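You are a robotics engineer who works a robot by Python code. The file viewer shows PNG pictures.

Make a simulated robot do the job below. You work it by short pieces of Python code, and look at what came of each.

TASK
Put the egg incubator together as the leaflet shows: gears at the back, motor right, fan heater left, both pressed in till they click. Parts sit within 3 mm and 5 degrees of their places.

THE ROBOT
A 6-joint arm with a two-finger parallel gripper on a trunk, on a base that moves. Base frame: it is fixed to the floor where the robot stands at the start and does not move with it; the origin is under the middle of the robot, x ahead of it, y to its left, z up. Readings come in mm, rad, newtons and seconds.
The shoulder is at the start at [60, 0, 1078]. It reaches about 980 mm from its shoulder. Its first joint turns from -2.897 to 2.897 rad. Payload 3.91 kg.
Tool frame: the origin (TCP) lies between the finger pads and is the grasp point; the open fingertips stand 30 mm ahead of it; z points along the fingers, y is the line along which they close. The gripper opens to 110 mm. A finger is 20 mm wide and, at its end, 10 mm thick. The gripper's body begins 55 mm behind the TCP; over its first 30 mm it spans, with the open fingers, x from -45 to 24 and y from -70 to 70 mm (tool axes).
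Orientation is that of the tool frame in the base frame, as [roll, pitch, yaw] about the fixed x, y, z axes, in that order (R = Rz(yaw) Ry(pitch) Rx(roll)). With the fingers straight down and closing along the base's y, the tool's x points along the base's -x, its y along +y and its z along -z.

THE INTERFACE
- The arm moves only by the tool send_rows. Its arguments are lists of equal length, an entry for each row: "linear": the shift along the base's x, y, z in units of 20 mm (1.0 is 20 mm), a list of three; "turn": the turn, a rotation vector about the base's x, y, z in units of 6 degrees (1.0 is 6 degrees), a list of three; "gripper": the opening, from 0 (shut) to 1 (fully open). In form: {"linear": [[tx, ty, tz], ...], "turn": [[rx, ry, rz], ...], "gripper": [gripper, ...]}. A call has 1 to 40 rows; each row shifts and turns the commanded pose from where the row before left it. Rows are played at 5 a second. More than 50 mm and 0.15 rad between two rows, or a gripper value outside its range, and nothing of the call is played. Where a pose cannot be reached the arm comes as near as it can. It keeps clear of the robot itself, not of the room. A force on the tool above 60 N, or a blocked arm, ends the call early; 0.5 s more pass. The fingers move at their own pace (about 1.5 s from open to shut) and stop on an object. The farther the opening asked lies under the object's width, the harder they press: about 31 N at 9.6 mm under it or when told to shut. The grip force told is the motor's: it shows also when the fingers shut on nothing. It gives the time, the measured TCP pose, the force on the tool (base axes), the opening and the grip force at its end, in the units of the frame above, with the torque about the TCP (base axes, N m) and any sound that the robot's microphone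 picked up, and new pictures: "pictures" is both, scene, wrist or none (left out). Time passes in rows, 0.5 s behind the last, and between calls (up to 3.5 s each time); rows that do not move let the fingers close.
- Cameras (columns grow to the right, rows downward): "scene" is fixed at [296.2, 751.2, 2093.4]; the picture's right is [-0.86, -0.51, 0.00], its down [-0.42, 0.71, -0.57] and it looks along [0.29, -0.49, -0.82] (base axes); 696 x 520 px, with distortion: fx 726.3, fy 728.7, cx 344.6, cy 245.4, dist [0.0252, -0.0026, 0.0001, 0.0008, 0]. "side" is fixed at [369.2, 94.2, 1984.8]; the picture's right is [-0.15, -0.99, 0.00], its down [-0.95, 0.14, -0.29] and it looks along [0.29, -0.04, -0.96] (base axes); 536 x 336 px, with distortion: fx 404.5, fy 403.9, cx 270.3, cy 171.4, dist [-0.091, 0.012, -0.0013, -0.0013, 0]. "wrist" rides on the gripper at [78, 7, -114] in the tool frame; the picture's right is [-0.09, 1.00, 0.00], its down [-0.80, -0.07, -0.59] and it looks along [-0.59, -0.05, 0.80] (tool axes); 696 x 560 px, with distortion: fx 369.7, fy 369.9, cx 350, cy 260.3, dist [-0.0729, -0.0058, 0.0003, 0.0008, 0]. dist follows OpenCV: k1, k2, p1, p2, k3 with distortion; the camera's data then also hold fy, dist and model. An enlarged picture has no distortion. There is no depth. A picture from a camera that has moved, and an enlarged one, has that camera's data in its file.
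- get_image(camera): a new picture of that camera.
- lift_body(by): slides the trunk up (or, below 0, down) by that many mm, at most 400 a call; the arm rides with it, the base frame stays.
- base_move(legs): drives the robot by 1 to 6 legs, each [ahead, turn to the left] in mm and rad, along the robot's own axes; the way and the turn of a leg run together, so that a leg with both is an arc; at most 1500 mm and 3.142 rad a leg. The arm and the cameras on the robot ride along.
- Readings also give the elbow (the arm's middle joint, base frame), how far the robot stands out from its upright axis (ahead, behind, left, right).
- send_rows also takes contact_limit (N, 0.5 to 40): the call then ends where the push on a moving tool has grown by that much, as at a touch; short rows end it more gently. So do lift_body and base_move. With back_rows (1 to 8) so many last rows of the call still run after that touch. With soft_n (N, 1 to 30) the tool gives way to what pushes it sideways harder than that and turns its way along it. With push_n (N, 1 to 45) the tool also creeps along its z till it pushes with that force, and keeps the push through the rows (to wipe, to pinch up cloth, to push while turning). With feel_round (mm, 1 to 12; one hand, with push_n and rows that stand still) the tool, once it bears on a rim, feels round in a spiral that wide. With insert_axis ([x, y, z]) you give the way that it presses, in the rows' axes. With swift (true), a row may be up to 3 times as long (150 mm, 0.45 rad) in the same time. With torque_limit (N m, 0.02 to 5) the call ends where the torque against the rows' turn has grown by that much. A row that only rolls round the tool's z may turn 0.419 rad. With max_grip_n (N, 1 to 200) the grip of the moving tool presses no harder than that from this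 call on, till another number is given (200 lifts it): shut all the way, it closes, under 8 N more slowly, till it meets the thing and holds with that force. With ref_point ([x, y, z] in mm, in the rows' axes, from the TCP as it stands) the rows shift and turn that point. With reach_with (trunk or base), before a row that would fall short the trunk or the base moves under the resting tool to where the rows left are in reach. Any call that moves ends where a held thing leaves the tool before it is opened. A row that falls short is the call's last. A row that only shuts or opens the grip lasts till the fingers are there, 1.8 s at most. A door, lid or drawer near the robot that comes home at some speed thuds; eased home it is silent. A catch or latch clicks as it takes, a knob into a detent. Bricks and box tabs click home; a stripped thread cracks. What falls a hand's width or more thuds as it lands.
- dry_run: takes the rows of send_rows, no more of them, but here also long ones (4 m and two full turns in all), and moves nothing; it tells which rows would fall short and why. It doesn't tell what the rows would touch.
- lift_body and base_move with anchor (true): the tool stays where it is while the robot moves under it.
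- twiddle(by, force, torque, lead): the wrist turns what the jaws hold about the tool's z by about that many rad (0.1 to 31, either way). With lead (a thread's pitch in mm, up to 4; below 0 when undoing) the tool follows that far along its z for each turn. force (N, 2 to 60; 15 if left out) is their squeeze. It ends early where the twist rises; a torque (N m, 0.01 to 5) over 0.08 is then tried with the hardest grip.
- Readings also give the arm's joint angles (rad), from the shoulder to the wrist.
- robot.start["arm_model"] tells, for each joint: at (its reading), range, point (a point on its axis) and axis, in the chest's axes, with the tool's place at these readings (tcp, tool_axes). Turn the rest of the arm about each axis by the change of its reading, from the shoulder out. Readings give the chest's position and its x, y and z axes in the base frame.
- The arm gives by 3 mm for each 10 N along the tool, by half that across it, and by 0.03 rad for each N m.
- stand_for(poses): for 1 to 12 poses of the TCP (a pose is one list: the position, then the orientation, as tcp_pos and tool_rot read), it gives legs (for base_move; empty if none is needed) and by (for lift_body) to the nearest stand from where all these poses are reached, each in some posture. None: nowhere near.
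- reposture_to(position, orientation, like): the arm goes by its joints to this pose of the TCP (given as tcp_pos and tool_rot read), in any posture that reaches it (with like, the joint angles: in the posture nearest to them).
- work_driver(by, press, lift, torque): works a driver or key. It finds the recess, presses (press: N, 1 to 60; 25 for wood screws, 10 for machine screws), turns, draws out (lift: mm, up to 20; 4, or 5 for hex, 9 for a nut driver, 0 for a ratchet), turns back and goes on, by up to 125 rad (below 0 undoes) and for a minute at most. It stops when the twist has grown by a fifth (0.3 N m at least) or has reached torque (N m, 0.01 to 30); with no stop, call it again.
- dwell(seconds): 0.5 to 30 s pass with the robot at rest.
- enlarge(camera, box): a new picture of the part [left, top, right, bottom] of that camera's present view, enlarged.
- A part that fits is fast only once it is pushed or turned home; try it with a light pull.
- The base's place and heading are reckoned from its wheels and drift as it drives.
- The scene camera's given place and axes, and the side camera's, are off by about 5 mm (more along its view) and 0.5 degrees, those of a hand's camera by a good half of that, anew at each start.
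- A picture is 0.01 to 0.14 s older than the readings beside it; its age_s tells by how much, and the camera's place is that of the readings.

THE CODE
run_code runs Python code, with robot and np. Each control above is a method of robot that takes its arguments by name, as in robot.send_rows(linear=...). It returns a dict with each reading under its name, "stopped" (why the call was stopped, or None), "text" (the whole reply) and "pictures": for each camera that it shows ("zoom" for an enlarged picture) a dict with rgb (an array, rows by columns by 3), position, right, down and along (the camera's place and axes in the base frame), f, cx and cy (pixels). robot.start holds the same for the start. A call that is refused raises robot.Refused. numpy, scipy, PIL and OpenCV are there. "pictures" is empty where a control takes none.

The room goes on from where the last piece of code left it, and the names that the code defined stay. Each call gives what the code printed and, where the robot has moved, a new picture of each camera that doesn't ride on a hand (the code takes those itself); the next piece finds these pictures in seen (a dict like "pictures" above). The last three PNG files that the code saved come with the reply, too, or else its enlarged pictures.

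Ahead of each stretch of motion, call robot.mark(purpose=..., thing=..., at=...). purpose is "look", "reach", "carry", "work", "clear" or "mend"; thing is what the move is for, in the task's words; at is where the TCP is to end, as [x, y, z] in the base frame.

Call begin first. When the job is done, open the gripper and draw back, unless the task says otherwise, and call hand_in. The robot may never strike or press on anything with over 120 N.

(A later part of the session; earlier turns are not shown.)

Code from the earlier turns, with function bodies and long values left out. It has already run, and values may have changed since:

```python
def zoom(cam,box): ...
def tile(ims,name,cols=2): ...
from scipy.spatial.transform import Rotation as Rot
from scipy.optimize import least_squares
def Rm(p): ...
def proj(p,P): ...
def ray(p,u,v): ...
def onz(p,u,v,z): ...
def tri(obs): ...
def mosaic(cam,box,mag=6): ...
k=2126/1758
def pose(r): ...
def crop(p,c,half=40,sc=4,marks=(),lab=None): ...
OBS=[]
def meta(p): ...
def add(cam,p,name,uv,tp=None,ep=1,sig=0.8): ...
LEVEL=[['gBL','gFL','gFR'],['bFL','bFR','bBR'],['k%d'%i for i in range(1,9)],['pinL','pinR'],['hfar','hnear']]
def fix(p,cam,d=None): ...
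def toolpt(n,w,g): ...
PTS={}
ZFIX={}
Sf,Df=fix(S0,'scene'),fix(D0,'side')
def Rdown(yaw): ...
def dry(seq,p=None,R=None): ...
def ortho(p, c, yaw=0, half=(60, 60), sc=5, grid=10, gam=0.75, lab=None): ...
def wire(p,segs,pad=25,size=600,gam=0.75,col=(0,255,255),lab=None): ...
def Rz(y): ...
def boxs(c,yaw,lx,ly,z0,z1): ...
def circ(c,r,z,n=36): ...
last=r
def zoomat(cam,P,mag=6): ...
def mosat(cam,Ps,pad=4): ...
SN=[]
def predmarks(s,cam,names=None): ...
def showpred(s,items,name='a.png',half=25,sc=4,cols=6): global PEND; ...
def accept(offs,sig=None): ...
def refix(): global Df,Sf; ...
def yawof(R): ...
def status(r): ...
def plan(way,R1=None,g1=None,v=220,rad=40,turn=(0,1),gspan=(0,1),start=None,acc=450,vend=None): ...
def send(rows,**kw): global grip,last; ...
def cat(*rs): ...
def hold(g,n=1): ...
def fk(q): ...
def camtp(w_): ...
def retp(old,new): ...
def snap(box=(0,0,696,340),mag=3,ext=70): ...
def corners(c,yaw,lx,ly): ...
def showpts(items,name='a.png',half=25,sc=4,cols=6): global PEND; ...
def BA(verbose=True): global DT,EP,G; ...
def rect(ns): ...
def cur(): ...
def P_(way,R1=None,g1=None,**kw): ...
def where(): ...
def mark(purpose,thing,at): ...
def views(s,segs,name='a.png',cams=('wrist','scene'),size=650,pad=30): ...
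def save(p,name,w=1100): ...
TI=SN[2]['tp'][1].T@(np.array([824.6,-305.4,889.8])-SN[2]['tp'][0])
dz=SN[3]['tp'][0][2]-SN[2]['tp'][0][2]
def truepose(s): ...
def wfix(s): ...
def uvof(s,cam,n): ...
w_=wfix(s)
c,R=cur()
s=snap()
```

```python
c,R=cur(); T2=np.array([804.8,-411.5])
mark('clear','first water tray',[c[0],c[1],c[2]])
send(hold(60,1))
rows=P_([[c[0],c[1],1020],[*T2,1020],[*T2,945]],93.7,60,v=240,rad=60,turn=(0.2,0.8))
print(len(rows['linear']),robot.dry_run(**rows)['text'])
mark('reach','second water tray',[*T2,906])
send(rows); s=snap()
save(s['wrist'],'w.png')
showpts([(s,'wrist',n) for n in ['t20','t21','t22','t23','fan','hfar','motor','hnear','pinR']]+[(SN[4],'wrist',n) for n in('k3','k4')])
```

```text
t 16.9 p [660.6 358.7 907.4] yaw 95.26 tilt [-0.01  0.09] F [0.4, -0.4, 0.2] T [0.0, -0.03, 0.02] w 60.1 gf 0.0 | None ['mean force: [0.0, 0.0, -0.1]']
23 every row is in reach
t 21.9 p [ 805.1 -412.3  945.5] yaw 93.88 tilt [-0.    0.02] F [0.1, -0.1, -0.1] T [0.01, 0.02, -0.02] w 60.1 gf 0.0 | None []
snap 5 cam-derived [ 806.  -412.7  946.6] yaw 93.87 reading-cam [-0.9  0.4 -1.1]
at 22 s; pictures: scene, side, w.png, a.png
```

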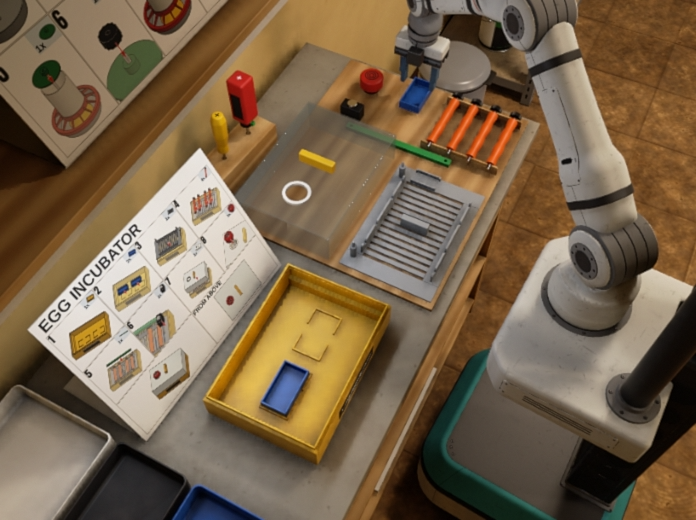

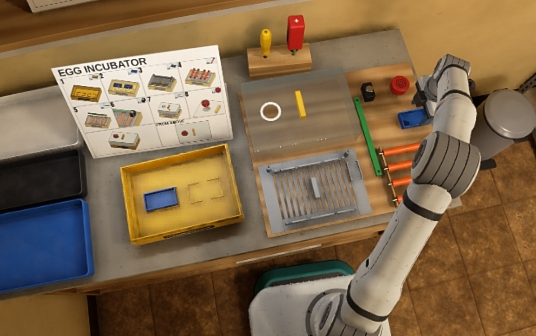

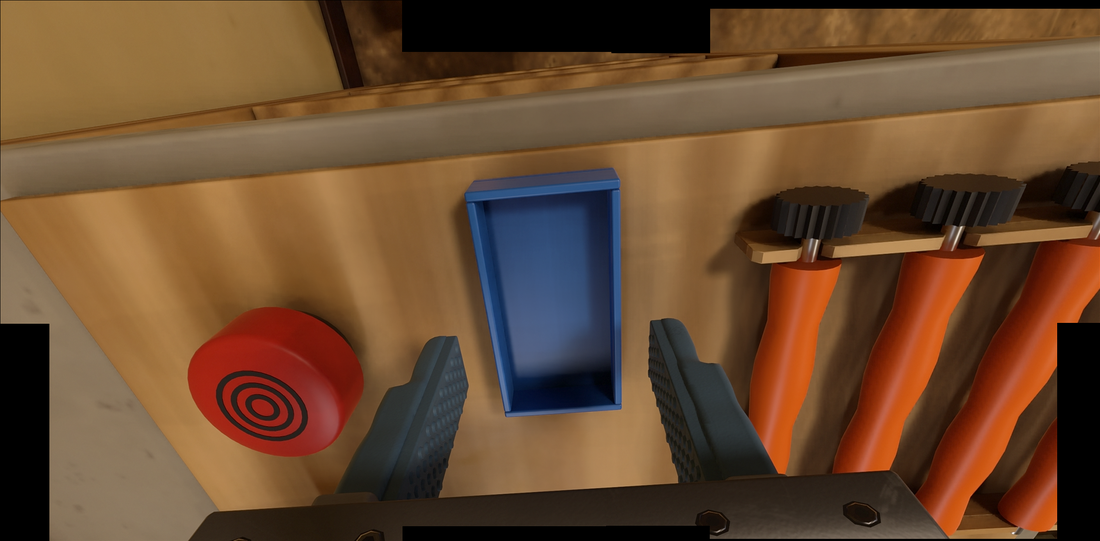

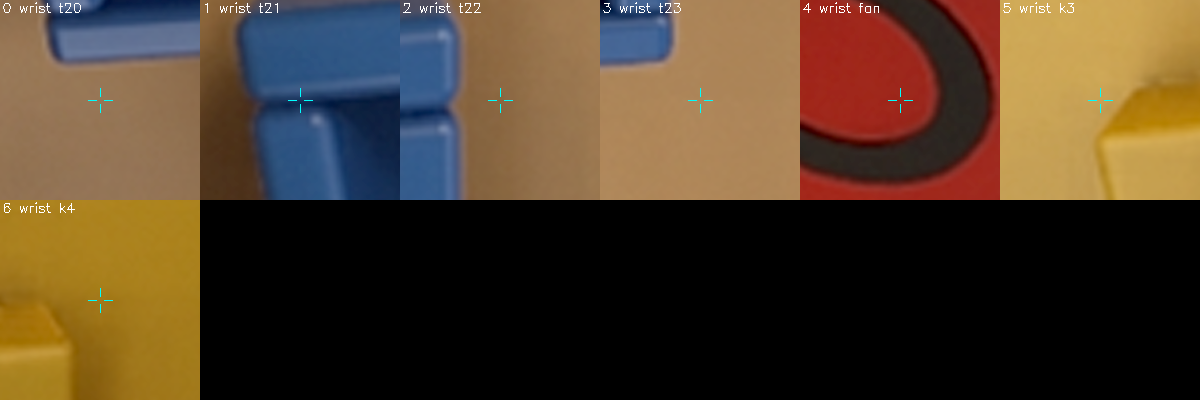

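```python
accept({0:(-44,-35),1:(-67,-86),2:(-41,-86),3:(-27,-39),4:(-50,-37),5:(-3,38),6:(-28,40)},sig=1.0)
BA(['fan'])
s=SN[5]; tp=truepose(s); rc=rect(['t20','t21','t22','t23']); print(tp[0],yawof(tp[1]),rc)
tg=[rc[0][0],rc[0][1],906]
assert np.linalg.norm(tp[0][:2]-tg[:2])<4
send(cat(plan([tg],rc[1]+90,60,v=90,start=tp),hold(42,2))); s=snap()
for i in range(4): PTS['tc%d'%i]=PTS['t2%d'%i].copy()
showpts([(s,c,'tc%d'%i) for c in('wrist','scene') for i in range(4)]+[(s,'wrist','fan')])
```

```text
rms 0.51 {'scene': [-0.8, 3.9, 3.9, 0.2, 4.0, -0.6], 'side': [-1.2, 4.4, -2.5, -2.7, -2.4, 6.4], 'wrist': [1.0, -1.9, 2.3, 3.8, -1.4, 1.2]} G [  5.5  16.7 -48.9   9.5   0.6  29.6] EP [-1.  -0.6  1.9]
bad []
dt {0: [0.1, -0.4, 0.2, 0.4, -0.4, -0.0], 1: [0.1, -1.0, 0.2, -0.8, 0.5, 0.2], 2: [0.4, 0.1, 0.2, -0.0, -0.3, -0.3], 3: [0.7, 0.7, -0.4, 0.4, -0.3, 0.9], 4: [-0.2, -0.7, 0.4, -0.1, 0.0, -0.1], 5: [-0.8, 1.3, -0.3, 0.1, -0.1, -0.2]}
fan [ 913.9 -387.3  910. ] [0.6 0.6 0.9]
[ 805.18716784 -411.37124216  946.29114711] 93.86393822733707 (array([ 805.63934541, -412.52329387,  889.52317808]), np.float64(3.7243613852962234), np.float64(49.58186873549981), np.float64(89.73708562063463))
t 24.2 p [ 806.5 -413.8  906.2] yaw 93.88 tilt [-0.    0.02] F [-0.2, -0.1, 0.1] T [0.0, 0.0, -0.01] w 49.1 gf 19.0 | None ['mean force: [0.01, 0.18, 0.51]']
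snap 6 cam-derived [ 804.5 -412.7  905.2] yaw 93.86 reading-cam [ 2.  -1.1  1. ]
at 24 s; pictures: scene, side, a.png
```

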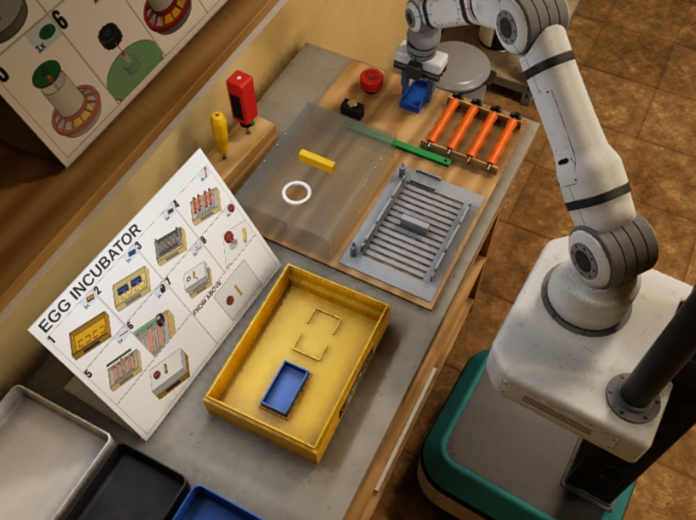

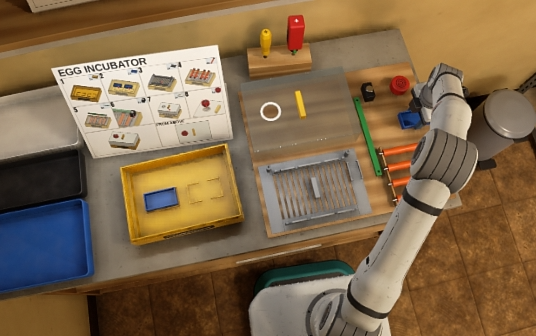

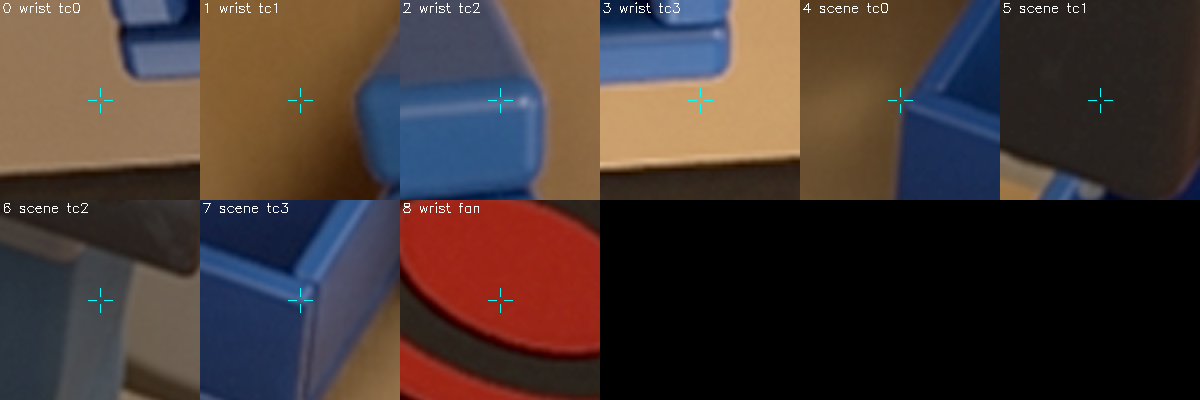

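```python
CMD=(np.array(tg,float),Rdown(93.6))
_send=send
def send(rows,**kw):
    global CMD
    r=_send(rows,**kw); L=np.array(rows['linear'],float)*20; P=np.vstack([CMD[0],CMD[0]+np.cumsum(L,0)]); Rs=[CMD[1]]
    for t in rows['turn']: Rs.append(Rot.from_rotvec(np.array(t,float)*6,degrees=True).as_matrix()@Rs[-1])
    m=(cur()[0]+pose(r)[0])/2
    if r['stopped']:
        u=np.linspace(0,len(P)-1,2000); Q=np.stack([np.interp(u,np.arange(len(P)),P[:,i]) for i in range(3)],-1); j=np.argmin(np.linalg.norm(Q-m,axis=1))
        CMD=(Q[j],Rs[int(round(u[j]))])
    else: CMD=(P[-1],Rs[-1])
    print('  CMD',CMD[0].round(1),'%.2f'%yawof(CMD[1]),'meas-CMD',(m-CMD[0]).round(1))
    return r
def P_(way,R1=None,g1=None,**kw): 
    kw.setdefault('start',CMD); return plan(way,R1,g1,**kw)
rb=rect(['k5','k7','k8','k6']); B2=rb[0][:2]; print(rb)
c=CMD[0]
rows=P_([[c[0],c[1],1025],[*B2,1025],[*B2,926]],95.3,None,v=240,rad=60,turn=(0.1,0.8))
mark('carry','second water tray',[*B2,909])
send(rows); s=snap(ext=110)
for i,P in enumerate(corners(s['tp'][0]+[0,0,-16.5],yawof(s['tp'][1]),89.4,49.4)): PTS['td%d'%i]=P
showpts([(s,'wrist','td%d'%i) for i in range(4)]+[(s,'scene','td%d'%i) for i in range(2)]+[(s,'wrist',n) for n in('k7','k8')]+[(s,'scene',n) for n in('k1','k2','k5','k6')])
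```

```text
(array([672.09451127, 235.9364249 , 876.9235231 ]), np.float64(5.34762585324957), np.float64(57.01753499167286), np.float64(96.61656119771732))
t 29.0 p [672.  236.2 926.4] yaw 95.09 tilt [0.16 0.16] F [0.6, 1.2, -0.4] T [-0.01, 0.02, -0.04] w 49.1 gf 18.5 | None []
  CMD [672.1 235.9 926. ] 95.30 meas-CMD [-0.8 -0.1 -0.1]
snap 7 cam-derived [670.5 235.4 925.4] yaw 94.97 reading-cam [1.5 0.8 1. ]
at 29 s; pictures: scene, side, a.png
```

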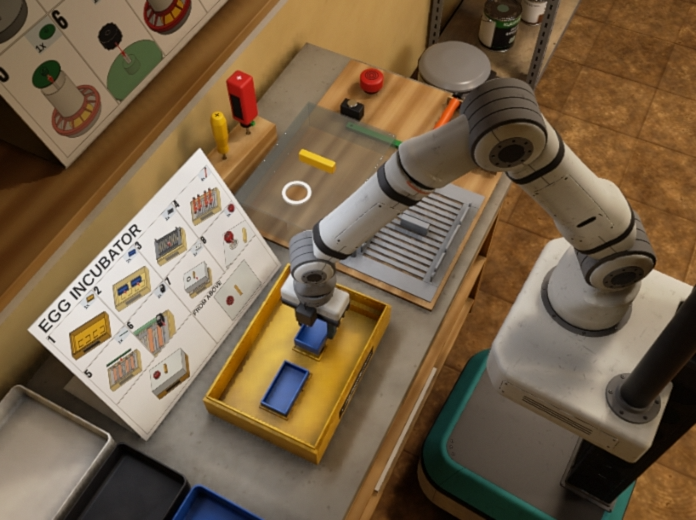

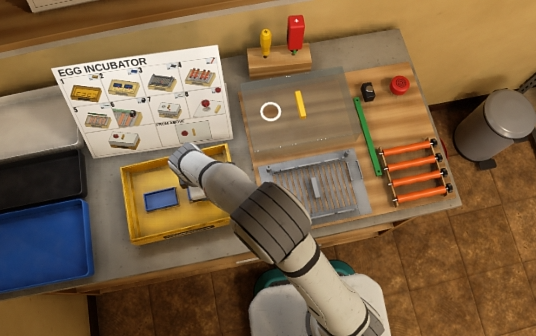

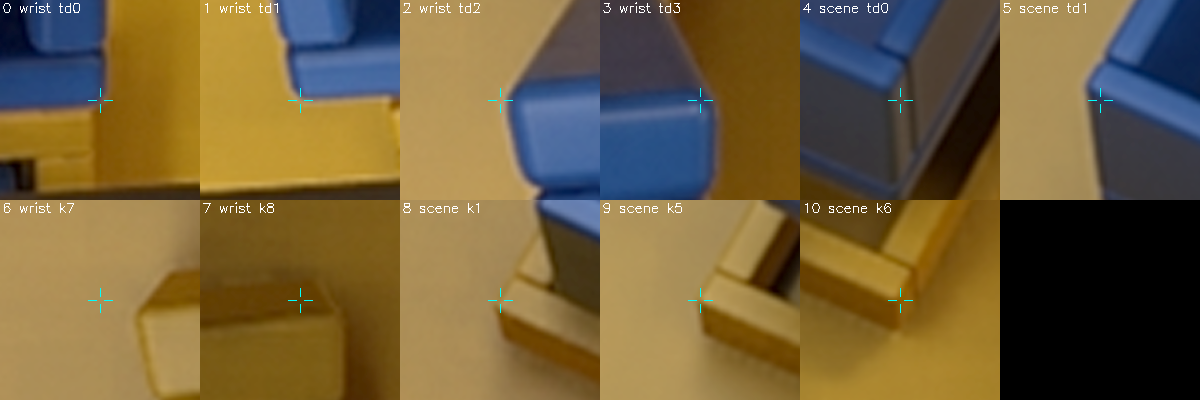

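```python
accept({0:(3,5),1:(-5,2),2:(3,-14),3:(16,-13),4:(-3,-13),5:(-14,-16),6:(36,11),7:(44,13)},sig=1.0)
LEVEL.append(['td0','td1']); ZFIX['td0']=(909.5,1.0)
BA(['td0']); s=SN[-1]; w_=wfix(s)
rt=rect([onz(w_,*uvof(s,'wrist','td%d'%i),PTS['td0'][2]) for i in range(4)]); rb=rect(['k5','k7','k8','k6']); print(rt,rb,truepose(s)[0],sep='\n')
d=(rb[0]-rt[0])[:2]; dy=rb[1]+90-rt[1]; print(d,dy)
assert np.linalg.norm(d)<2 and abs(dy)<1
c=CMD[0]
send(P_([c+[*d,-6],c+[*d,-19]],yawof(CMD[1])+dy,None,v=24),contact_limit=4)
s=snap()
views(s,boxs(rb[0],5.34,56.9,96.3,872,877),pad=90)
```

```text
rms 0.51 {'scene': [-0.7, 4.0, 3.7, 0.2, 4.0, -0.3], 'side': [-1.1, 4.3, -2.8, -2.5, -2.3, 6.6], 'wrist': [1.0, -1.8, 2.2, 3.9, -1.6, 1.5]} G [  5.5  16.6 -48.9   9.5   0.6  29.6] EP [-1.1 -0.6  1.7]
bad []
dt {0: [0.0, -0.4, 0.2, 0.5, -0.3, -0.1], 1: [0.0, -1.0, 0.2, -0.8, 0.5, 0.2], 2: [0.3, 0.1, 0.1, -0.0, -0.3, -0.3], 3: [0.4, 0.8, -0.4, 0.4, -0.3, 0.8], 4: [-0.5, -0.6, 0.4, -0.1, 0.1, -0.2], 5: [-0.9, 1.4, -0.3, 0.1, -0.0, -0.2], 7: [0.9, -0.2, -0.1, 0.1, -0.4, 0.5]}
td0 [642.9 277.3 909.3] [0.5 0.6 0.6]
(array([671.33469027, 234.78462411, 909.34063173]), np.float64(94.80784773750919), np.float64(89.64322215846046), np.float64(49.4634564816422))
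(array([671.79053822, 235.98803804, 877.15464003]), np.float64(5.322450452355977), np.float64(57.07642252075715), np.float64(96.60399871715462))
[671.46364686 235.20463851 925.24792043]
[0.45584795 1.20341393] 0.514602714846788
t 30.7 p [672.4 235.9 908.9] yaw 95.60 tilt [0.05 0.1 ] F [-0.9, -0.7, 1.6] T [0.0, -0.04, -0.04] w 49.1 gf 19.1 | stopped in row 5: the force on the tool changed by as much as was asked; the commanded pose now lies on the row's line, as far along as the tool got ["stopped in row 5: the force on the tool changed by as much as was asked; the commanded pose now lies on the row's line, as far along as the tool got"]
  CMD [672.6 237.1 909.2] 95.75 meas-CMD [-0.2 -1.   0. ]
snap 8 cam-derived [672.3 236.4 909.4] yaw 95.59 reading-cam [ 0.1 -0.5 -0.5]
at 31 s; pictures: scene, side, a.png
```

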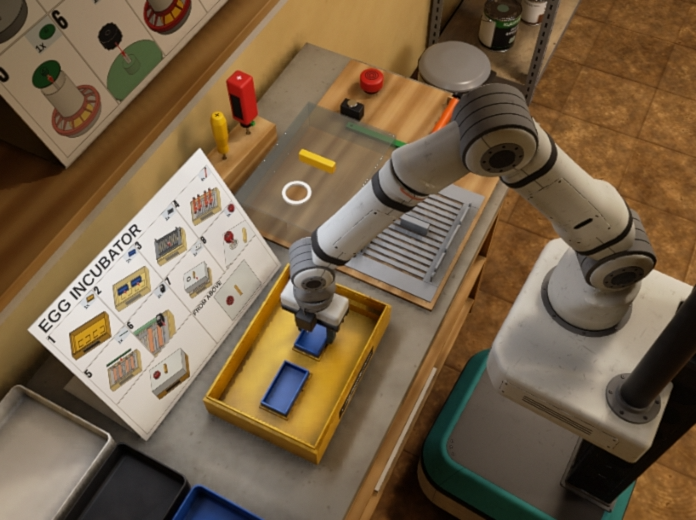

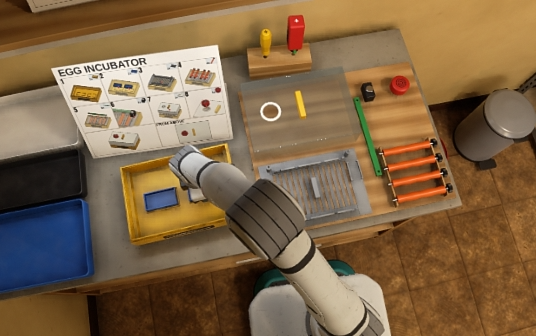

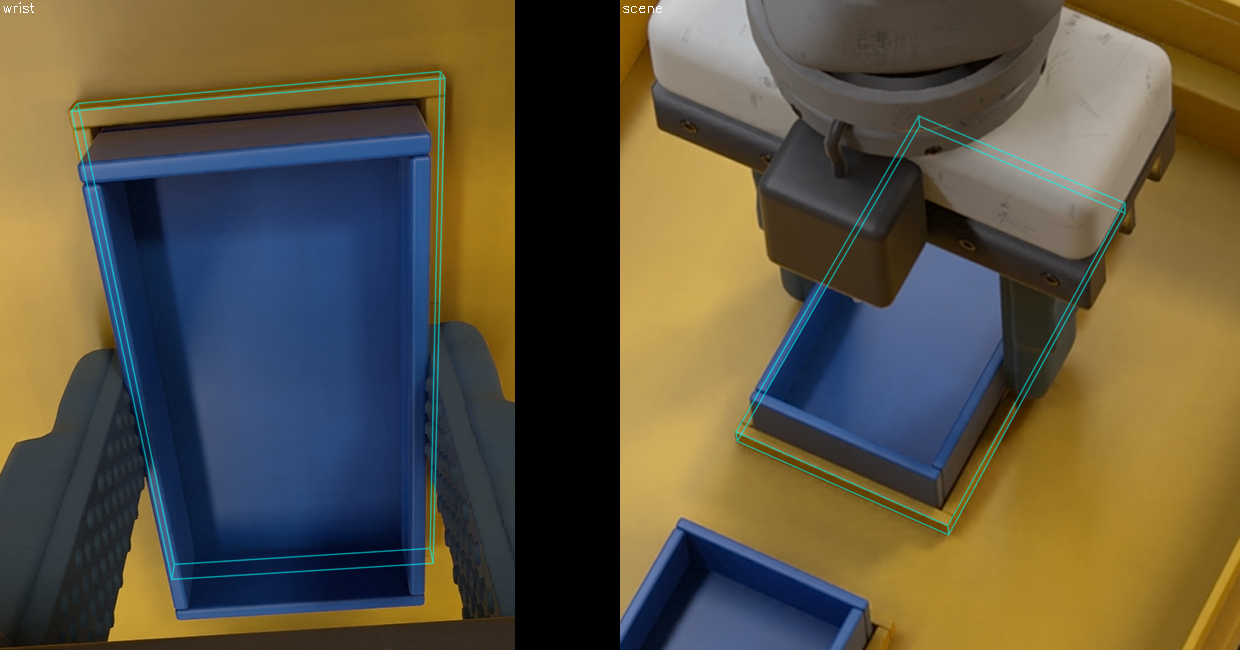

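```python
gc=(PTS['gBL']+PTS['gFR'])/2; v=PTS['gFL']-PTS['gFR']; gy=np.degrees(np.arctan2(-v[0],v[1])); print(gc,gy,np.linalg.norm(v),np.linalg.norm(PTS['gBL']-PTS['gFL']))
for n in('pinL','pinR'): print(n,Rz(gy).T@(PTS[n]-gc))
bc,by,_,_=rect(['k1','k7','k8','k2']); print(bc,by)
for n,d,s_ in [('h back-left',(1229,758),(1044,853)),('h front-right',(1286,873),(1190,887)),('h front-left',(1260,879),(1175,908)),('ledge',(700,594),(496,1153))]:
    P,e=tri([(Df,*d),(Sf,s_[0]*k,s_[1]*k)]); print(n,P.round(1),np.round(e[0],1),(Rz(gy).T@(P-gc)).round(1),(Rz(by).T@(P-bc)).round(1))
tile([ortho(p,(*bc[:2],925),by,(120,165),4) for p in (Df,Sf)],'a.png',1)
tile([ortho(p,(*gc[:2],gc[2]+22),gy,(110,155),4) for p in (Df,Sf)],'b.png',1)
```

```text
[631.15080118 -73.39598178 872.27739561] 3.724484740267573 289.06982221453677 199.11616706381068
pinL [ 82.16980641 115.8359688   45.3147512 ]
pinR [  82.15513957 -115.92924708   45.25326539]
[665.98025559 297.49718678 877.14376514] 5.3372479306985365
h back-left [660.2 -64.8 899.8] 0.2 [29.5  6.7 27.5] [ -39.5 -360.2   22.6]
h front-right [602.  -81.8 897.6] 0.5 [-29.6  -6.5  25.4] [ -99.  -371.7   20.5]
h front-left [601.8 -69.5 897.1] 0.2 [-29.1   5.8  24.9] [ -98.1 -359.4   20. ]
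ledge [775.6 170.8 896.6] 0.9 [160.  234.3  24.3] [  97.3 -136.4   19.5]
at 31 s; pictures: a.png, b.png
```

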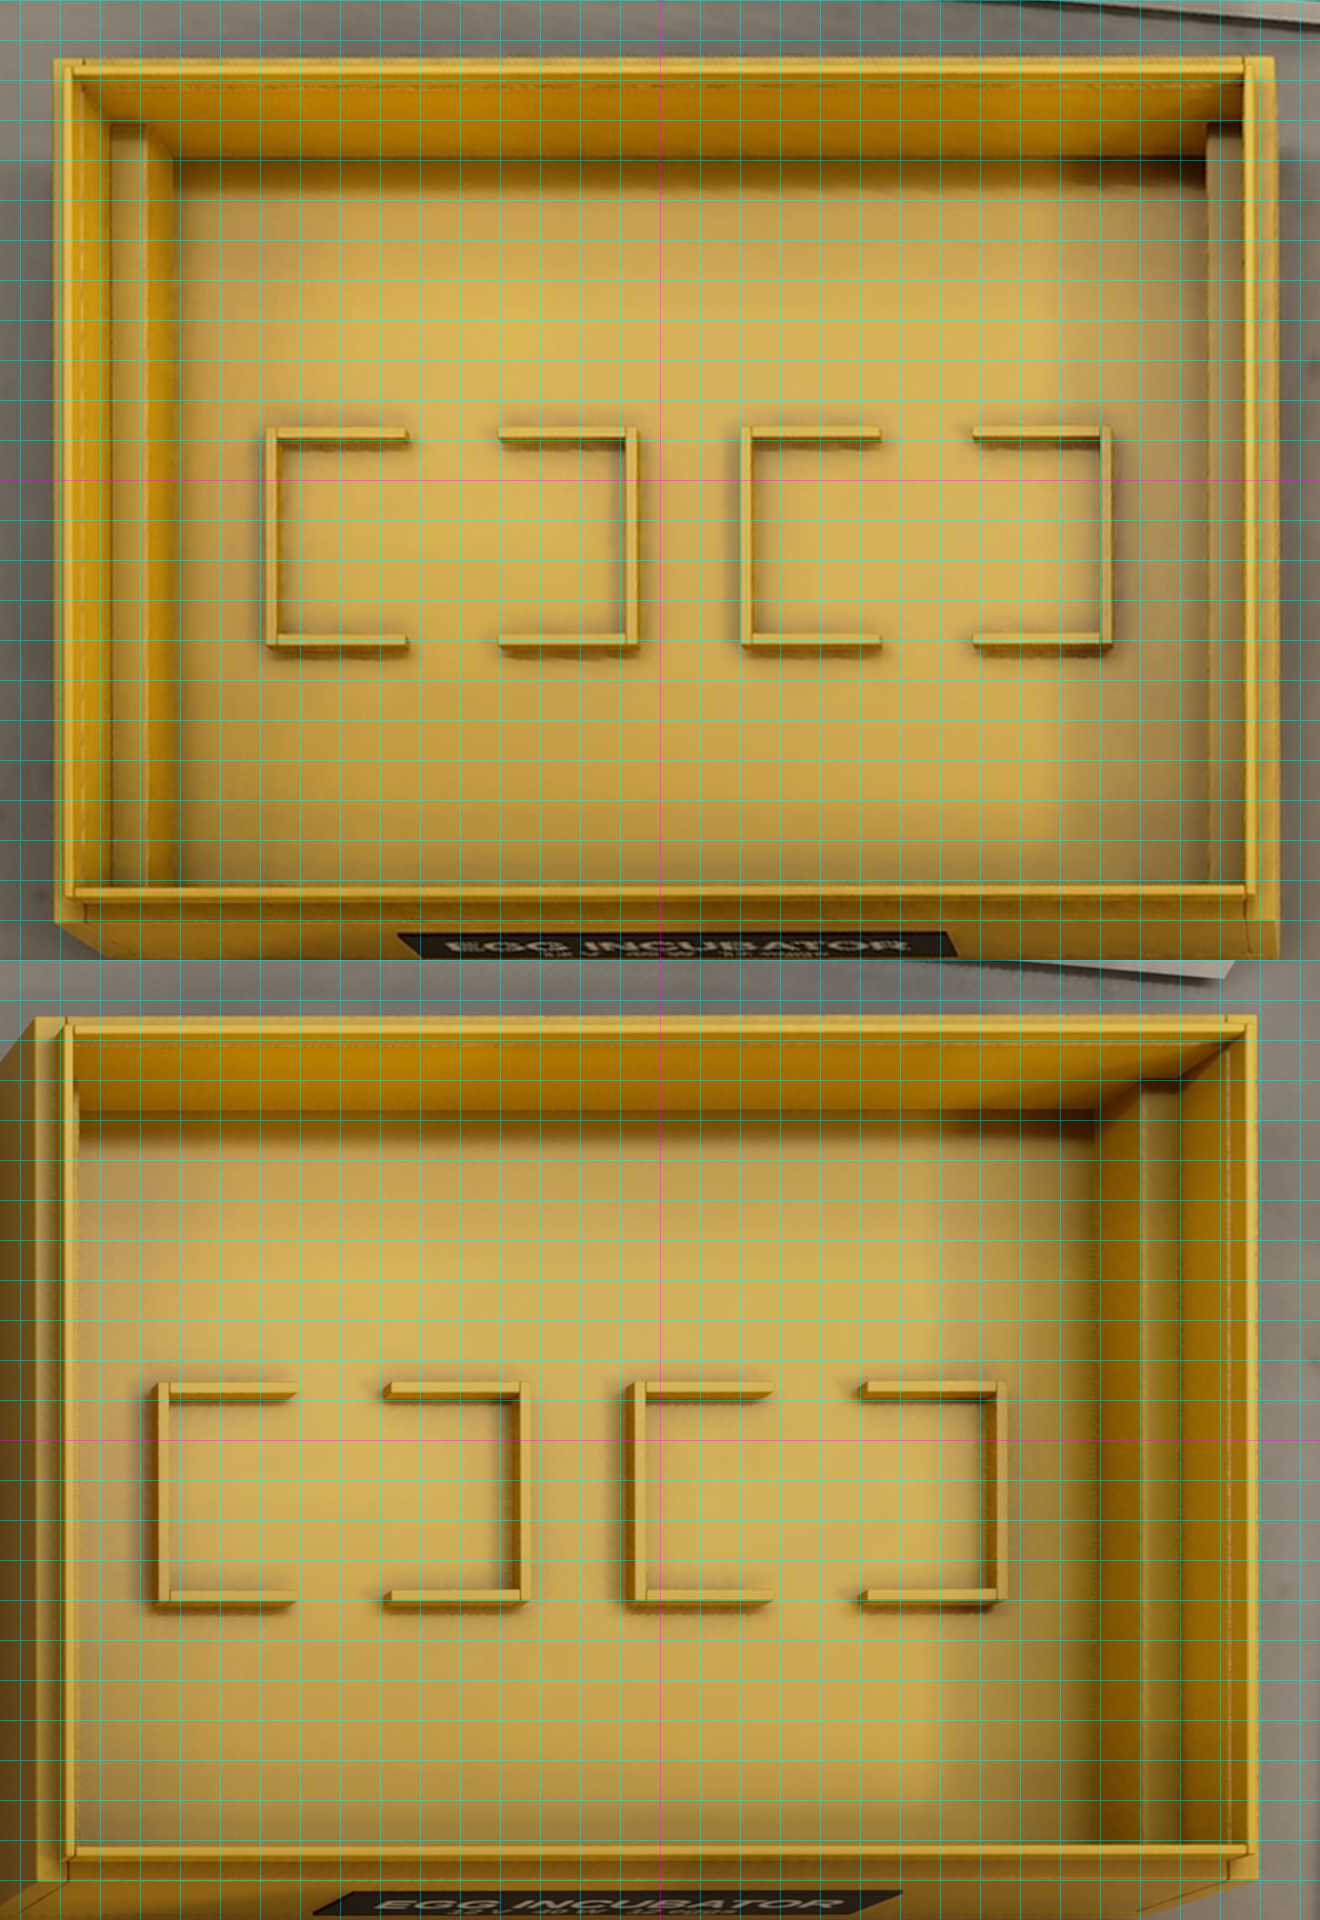

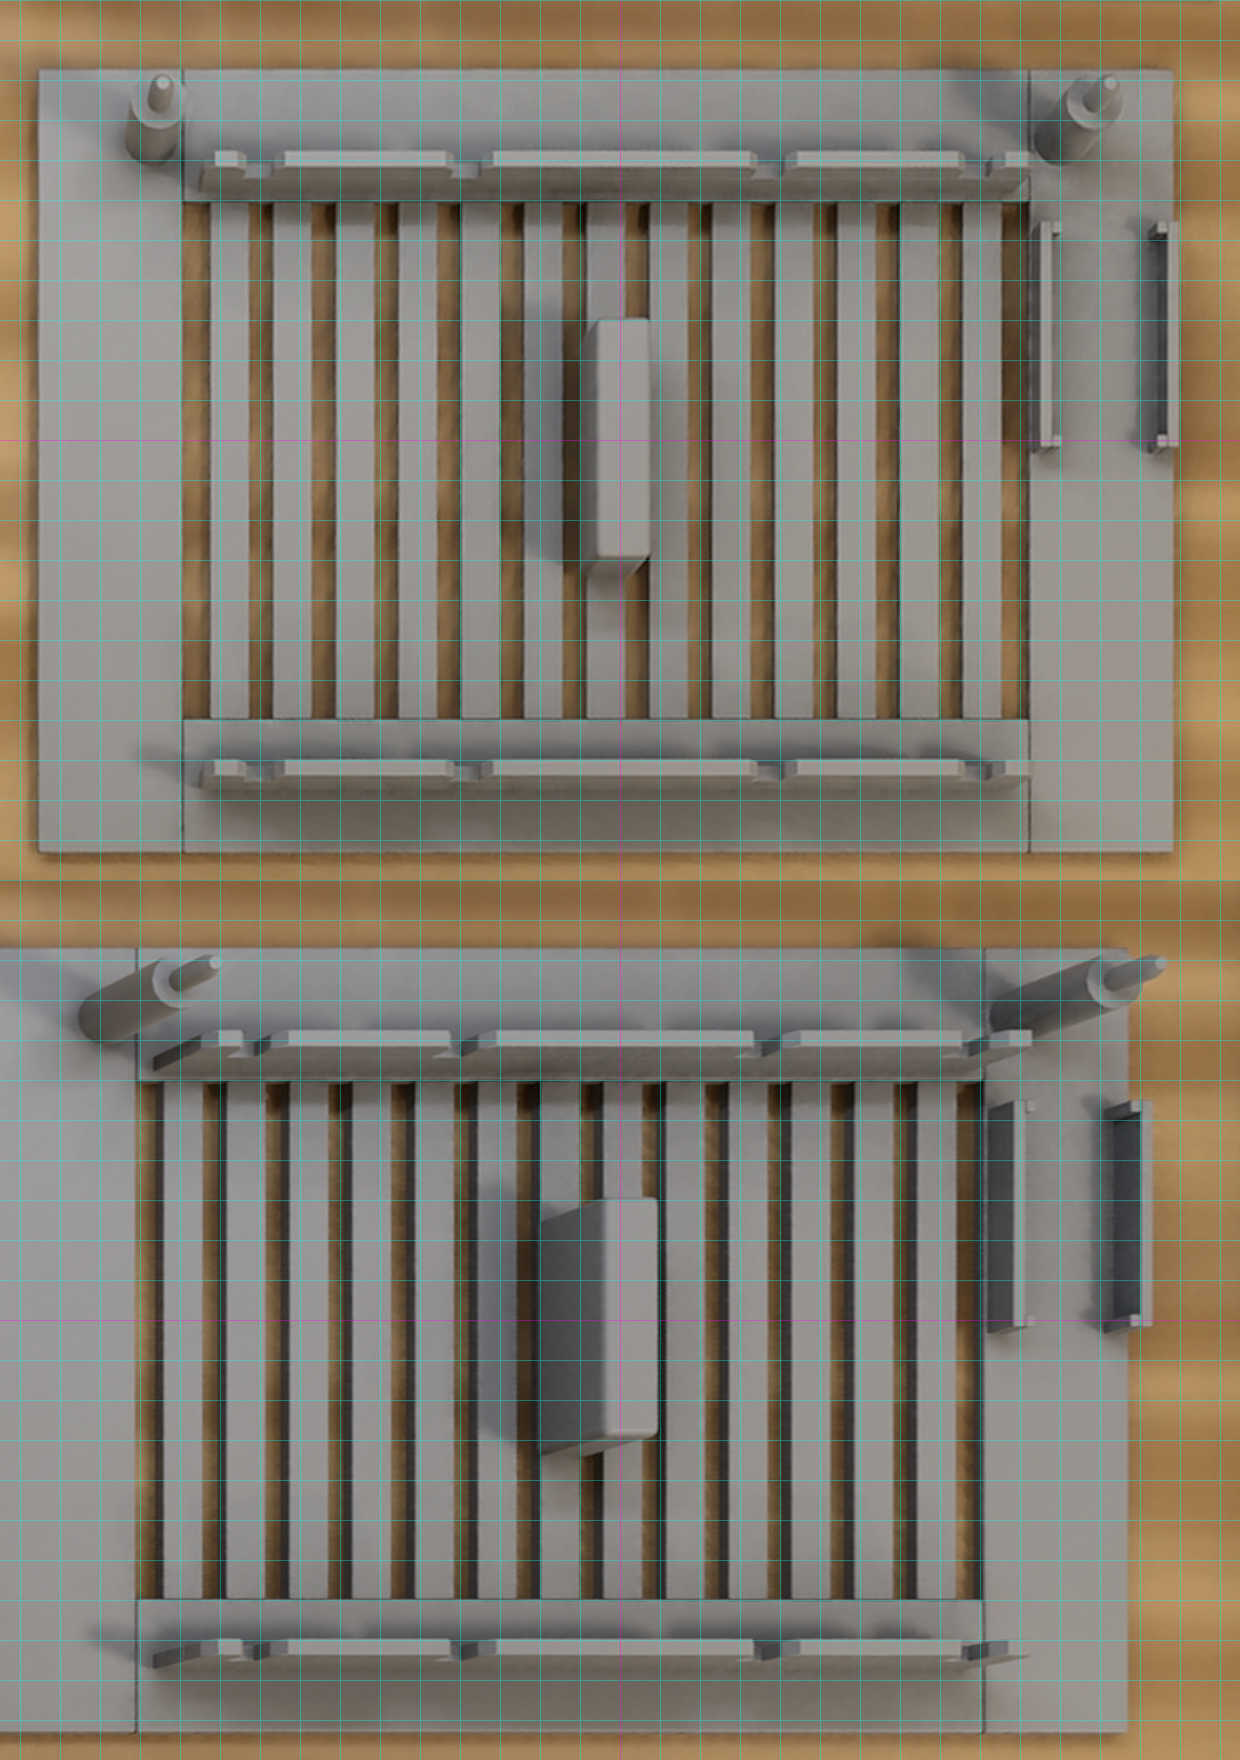

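```python
c=CMD[0]
mark('clear','second water tray',c)
send(hold(58,1))
rows=P_([[c[0],c[1],1000],[*gc[:2],1000],[*gc[:2],945]],gy,34,v=220,rad=50,turn=(0.08,0.9),gspan=(0.2,0.7))
print(len(rows['linear']),robot.dry_run(**rows)['text'])
mark('reach','grid',[*gc[:2],906.5])
send(rows); s=snap(ext=130)
save(s['wrist'],'w.png')
showpts([(s,'wrist',n) for n in ['gBL','gFL','gFR','pinL','pinR','hnear','bFL']]+[(s,c_,n) for c_ in('scene','side') for n in('@s++','@s+-')])
views(s,boxs(gc,gy,60,13,gc[2],gc[2]+26),'b.png',size=400)
```

```text
t 31.3 p [672.5 235.8 908.4] yaw 95.95 tilt [-0.02  0.15] F [0.3, 0.1, 0.3] T [0.02, 0.02, -0.02] w 57.9 gf 0.1 | None ['mean force: [-0.08, 0.38, 0.51]']
  CMD [672.6 237.1 909.2] 95.75 meas-CMD [-1.1 -1.1 -1.1]
18 every row is in reach
t 35.3 p [631.1 -73.2 943.8] yaw 3.93 tilt [-0.02 -0.12] F [0.6, 0.4, 0.5] T [-0.02, -0.02, 0.03] w 33.8 gf 0.0 | None []
  CMD [631.2 -73.4 945. ] 3.72 meas-CMD [-0.2  0.1 -1.1]
snap 9 cam-derived [630.8 -73.5 944. ] yaw 3.85 reading-cam [ 0.3  0.3 -0.2]
at 35 s; pictures: scene, side, w.png, a.png, b.png
```

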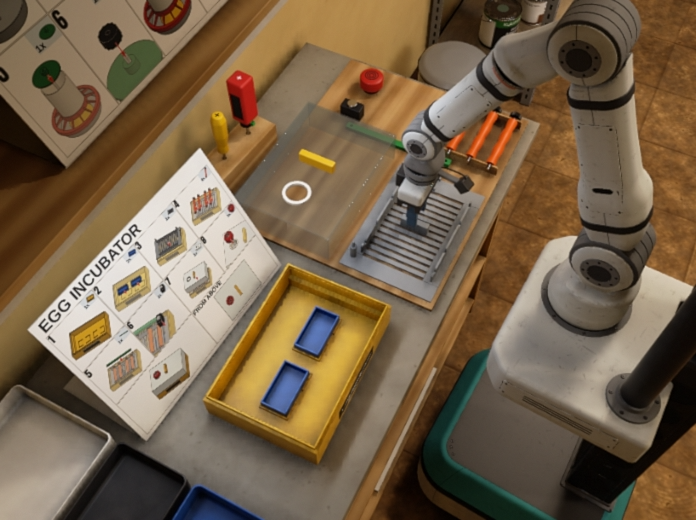

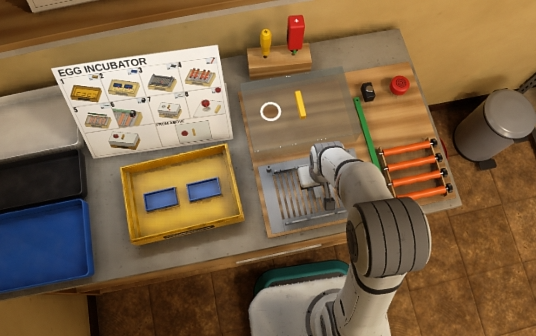

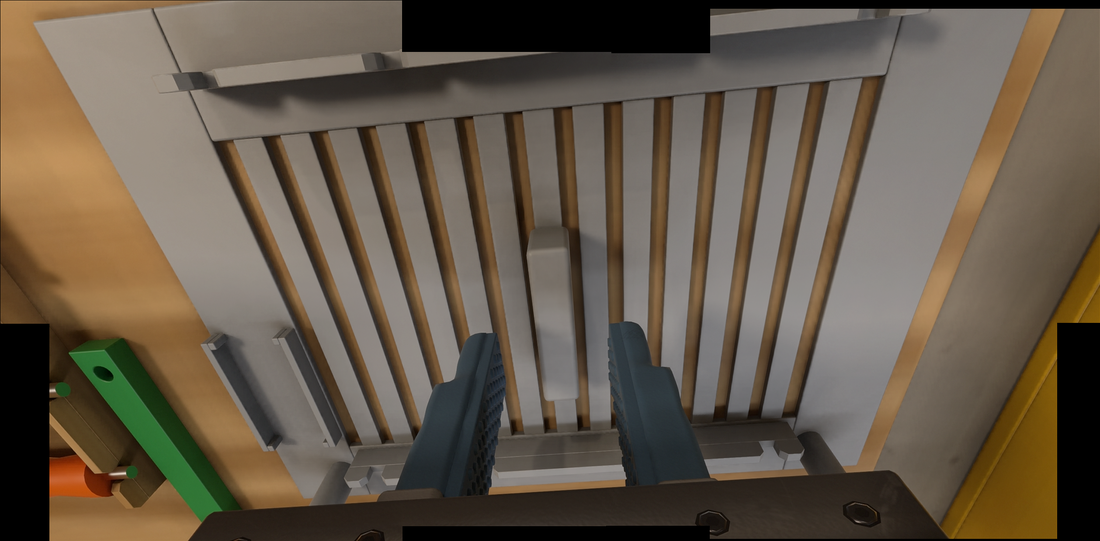

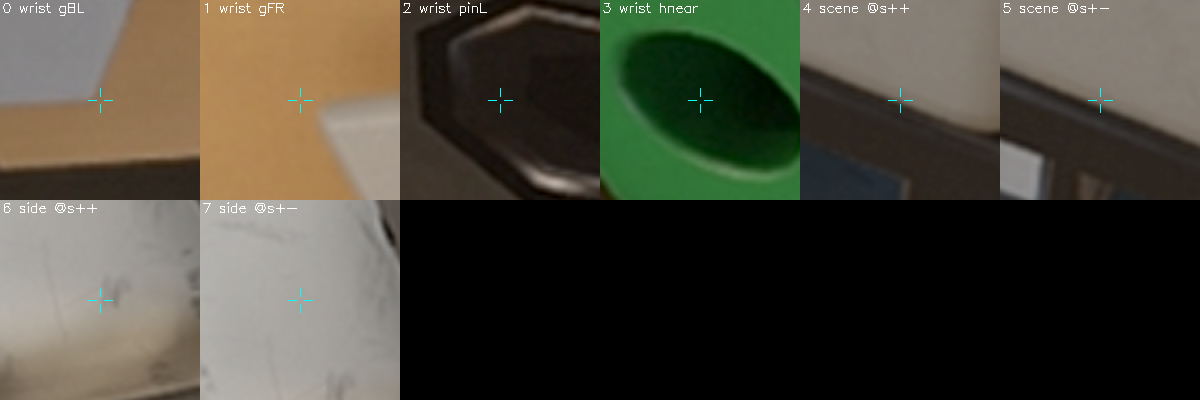

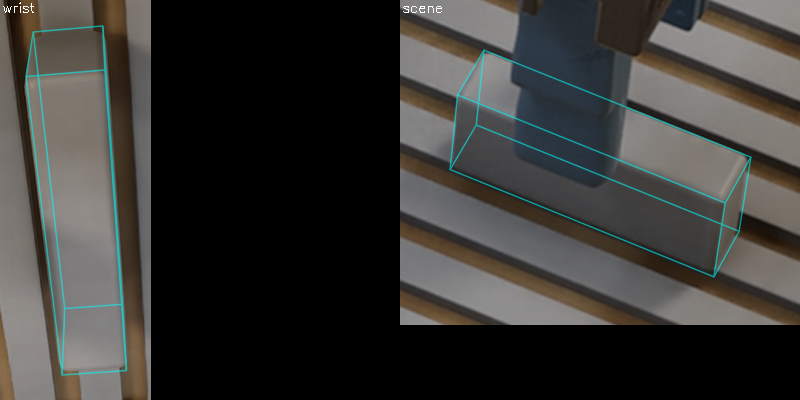

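```python
accept({0:(-5,-1),1:(15,11),3:(10,2)},sig=1.0)
send(cat(P_([[gc[0]+0.3,gc[1],907]],gy,30,v=90),hold(0,2)))
sg=snap(ext=150)
assert 9<last['gripper_width']<16
c=CMD[0]
rows=P_([[c[0],c[1],1000],[*bc[:2],1000],[*bc[:2],972]],by,None,v=180,rad=40,turn=(0.2,0.8),acc=350)
mark('carry','grid',[*bc[:2],935])
send(rows); s=snap(ext=170)
save(s['wrist'],'w.png');save(s['scene'],'b.png',1100)
```

```text
t 37.8 p [631.3 -73.2 906.1] yaw 3.93 tilt [-0.02 -0.12] F [0.8, 0.5, 0.5] T [0.12, 0.05, 0.09] w 13.6 gf 31.4 | None ['mean force: [-0.12, -0.22, -0.48]']
  CMD [631.5 -73.4 907. ] 3.72 meas-CMD [-0.2 -0.1 -1.2]
snap 10 cam-derived [631.2 -73.9 905.5] yaw 3.76 reading-cam [0.1 0.7 0.6]
t 41.7 p [665.  298.5 971.1] yaw 5.19 tilt [-0.15 -0.01] F [1.5, -0.2, -3.0] T [-0.01, 0.01, 0.0] w 13.6 gf 31.2 | None []
  CMD [666.  297.5 972. ] 5.34 meas-CMD [-1.2  0.8 -0.9]
snap 11 cam-derived [664.5 298.1 971.1] yaw 5.14 reading-cam [ 0.5  0.4 -0. ]
at 42 s; pictures: scene, side, w.png, b.png
```

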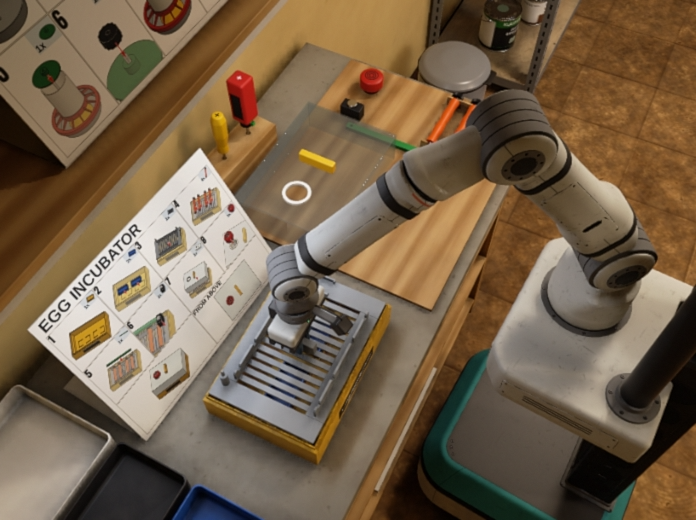

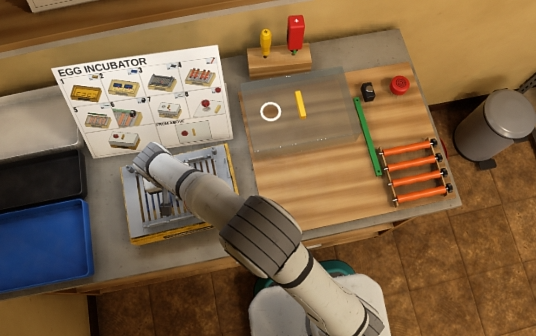

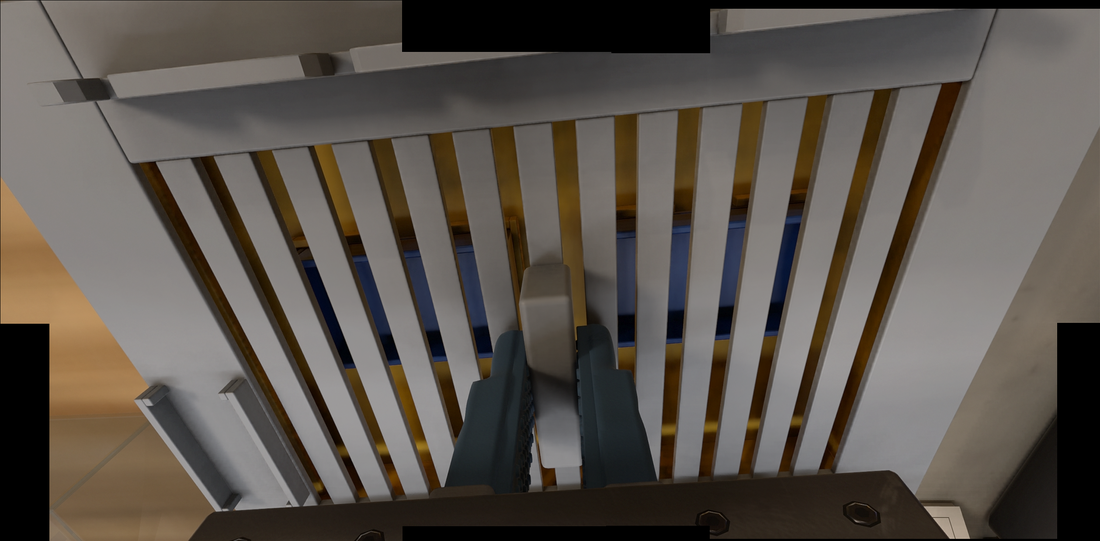

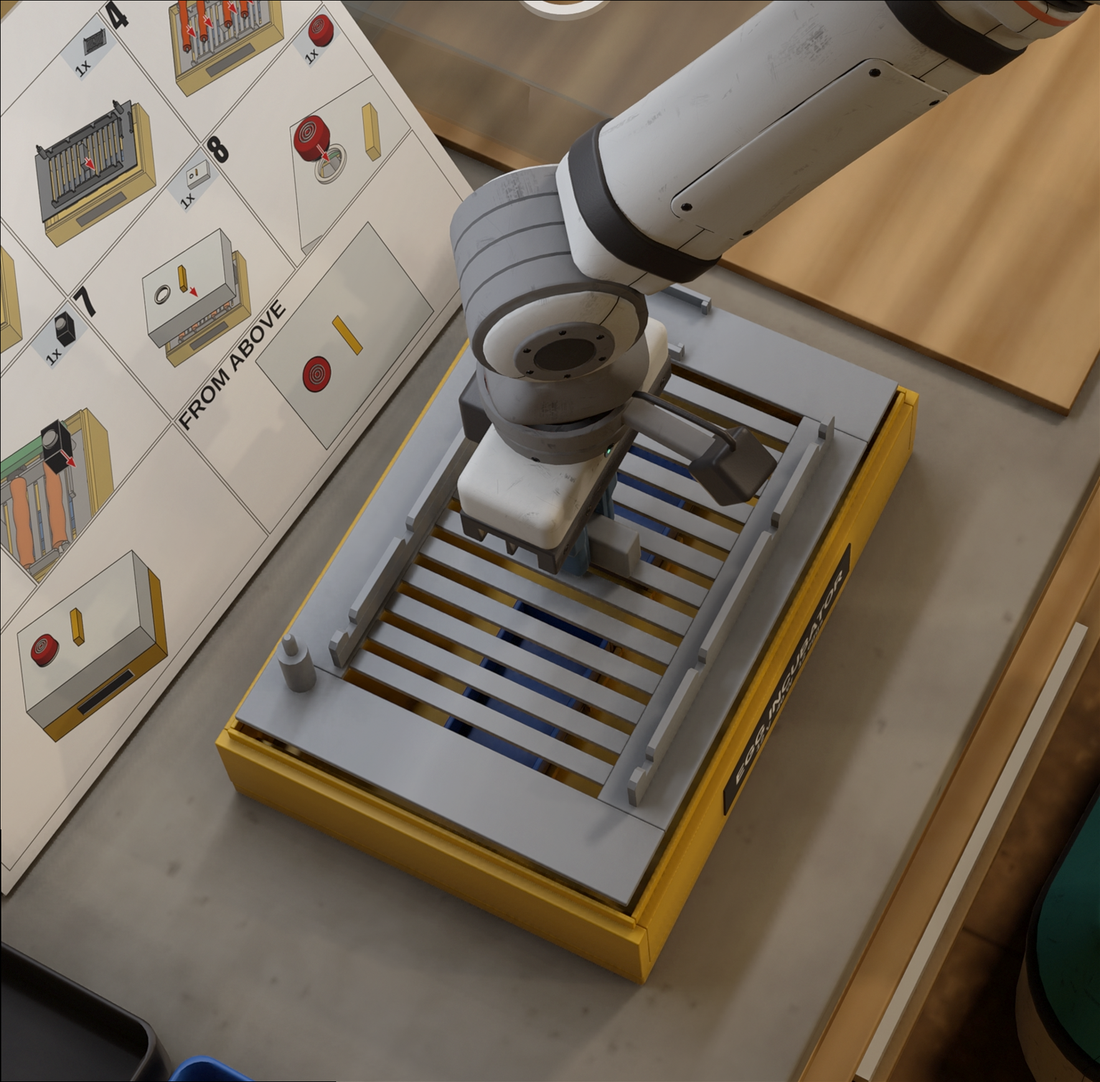

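```python
for i,P in enumerate(corners([*bc[:2],gc[2]+65],by,199.1,289.1)): PTS['gh%d'%i]=P
PTS['ghp']=np.array([*bc[:2],gc[2]+65])+Rz(by)@[82.2,115.9,45.3]
showpts([(s,c,n) for n in['gh0','gh1','gh2','gh3','ghp'] for c in('scene','side')],half=20,sc=5)
```

```text
at 42 s; pictures: a.png
```

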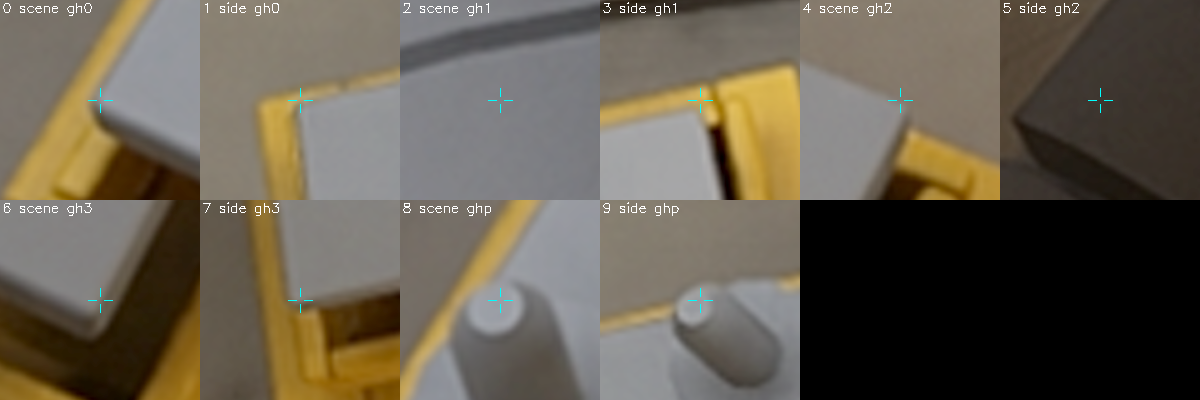

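```python
def fitpose(offs,model,c0,yaw0,tilt=0.3,zs=1.0):
    def res(x):
        R=Rot.from_rotvec([x[4],x[5],0],degrees=True).as_matrix()@Rz(x[3]); r=[]
        for i,o in offs.items():
            s,cam,n,c,sc=PEND[i]; p=wfix(s) if cam=='wrist' else fix(s[cam],cam)
            r+=list((proj(p,x[:3]+R@np.array(model[n],float))-(c+np.array(o)/sc))/0.7)
        return r+[x[4]/tilt,x[5]/tilt,(x[2]-c0[2])/zs]
    sol=least_squares(res,[*c0,yaw0,0,0]); print('fit',sol.x.round(2),'res',sol.fun.round(1)); return sol.x
gm={'gh0':(99.55,144.55,0),'gh1':(99.55,-144.55,0),'gh2':(-99.55,-144.55,0),'gh3':(-99.55,144.55,0),'ghp':(82.2,115.9,45.3)}
x=fitpose({0:(-12,6),1:(-8,8),3:(0,10),4:(12,12),6:(-4,24),7:(-13,6),8:(-4,10),9:(-7,8)},gm,[*bc[:2],gc[2]+65],by)
d=bc[:2]-x[:2]; dy=by-x[3]; print(d,dy)
assert np.linalg.norm(d)<2.5 and abs(dy)<0.6
c=CMD[0]
send(P_([c+[*d,-5],c+[*d,-40]],yawof(CMD[1])+dy,None,v=24),contact_limit=5)
s=snap(ext=170); save(s['scene'],'b.png',1000)
```

```text
fit [ 6.6520e+02  2.9831e+02  9.3783e+02  5.1000e+00 -2.4000e-01 -1.3000e-01] res [ 2.2  0.2  0.3 -1.  -1.2  0.2 -0.3  0.6 -0.7 -0.6  0.3  0.2 -0.1 -0.
 -0.6 -0.5 -0.8 -0.4  0.6]
[ 0.77742159 -0.81739433] 0.23340005355996407
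t 43.4 p [666.5 298.  954.8] yaw 5.42 tilt [-0.02 -0.06] F [-0.1, -0.7, -3.2] T [-0.01, -0.01, 0.08] w 13.6 gf 30.8 | stopped in row 6: the force on the tool changed by as much as was asked; the commanded pose now lies on the row's line, as far along as the tool got ["stopped in row 6: the force on the tool changed by as much as was asked; the commanded pose now lies on the row's line, as far along as the tool got"]
  CMD [666.7 296.7 954.3] 5.44 meas-CMD [-0.6  1.2 -0. ]
snap 12 cam-derived [665.8 297.8 953.7] yaw 5.41 reading-cam [0.7 0.2 1.1]
at 43 s; pictures: scene, side, b.png
```

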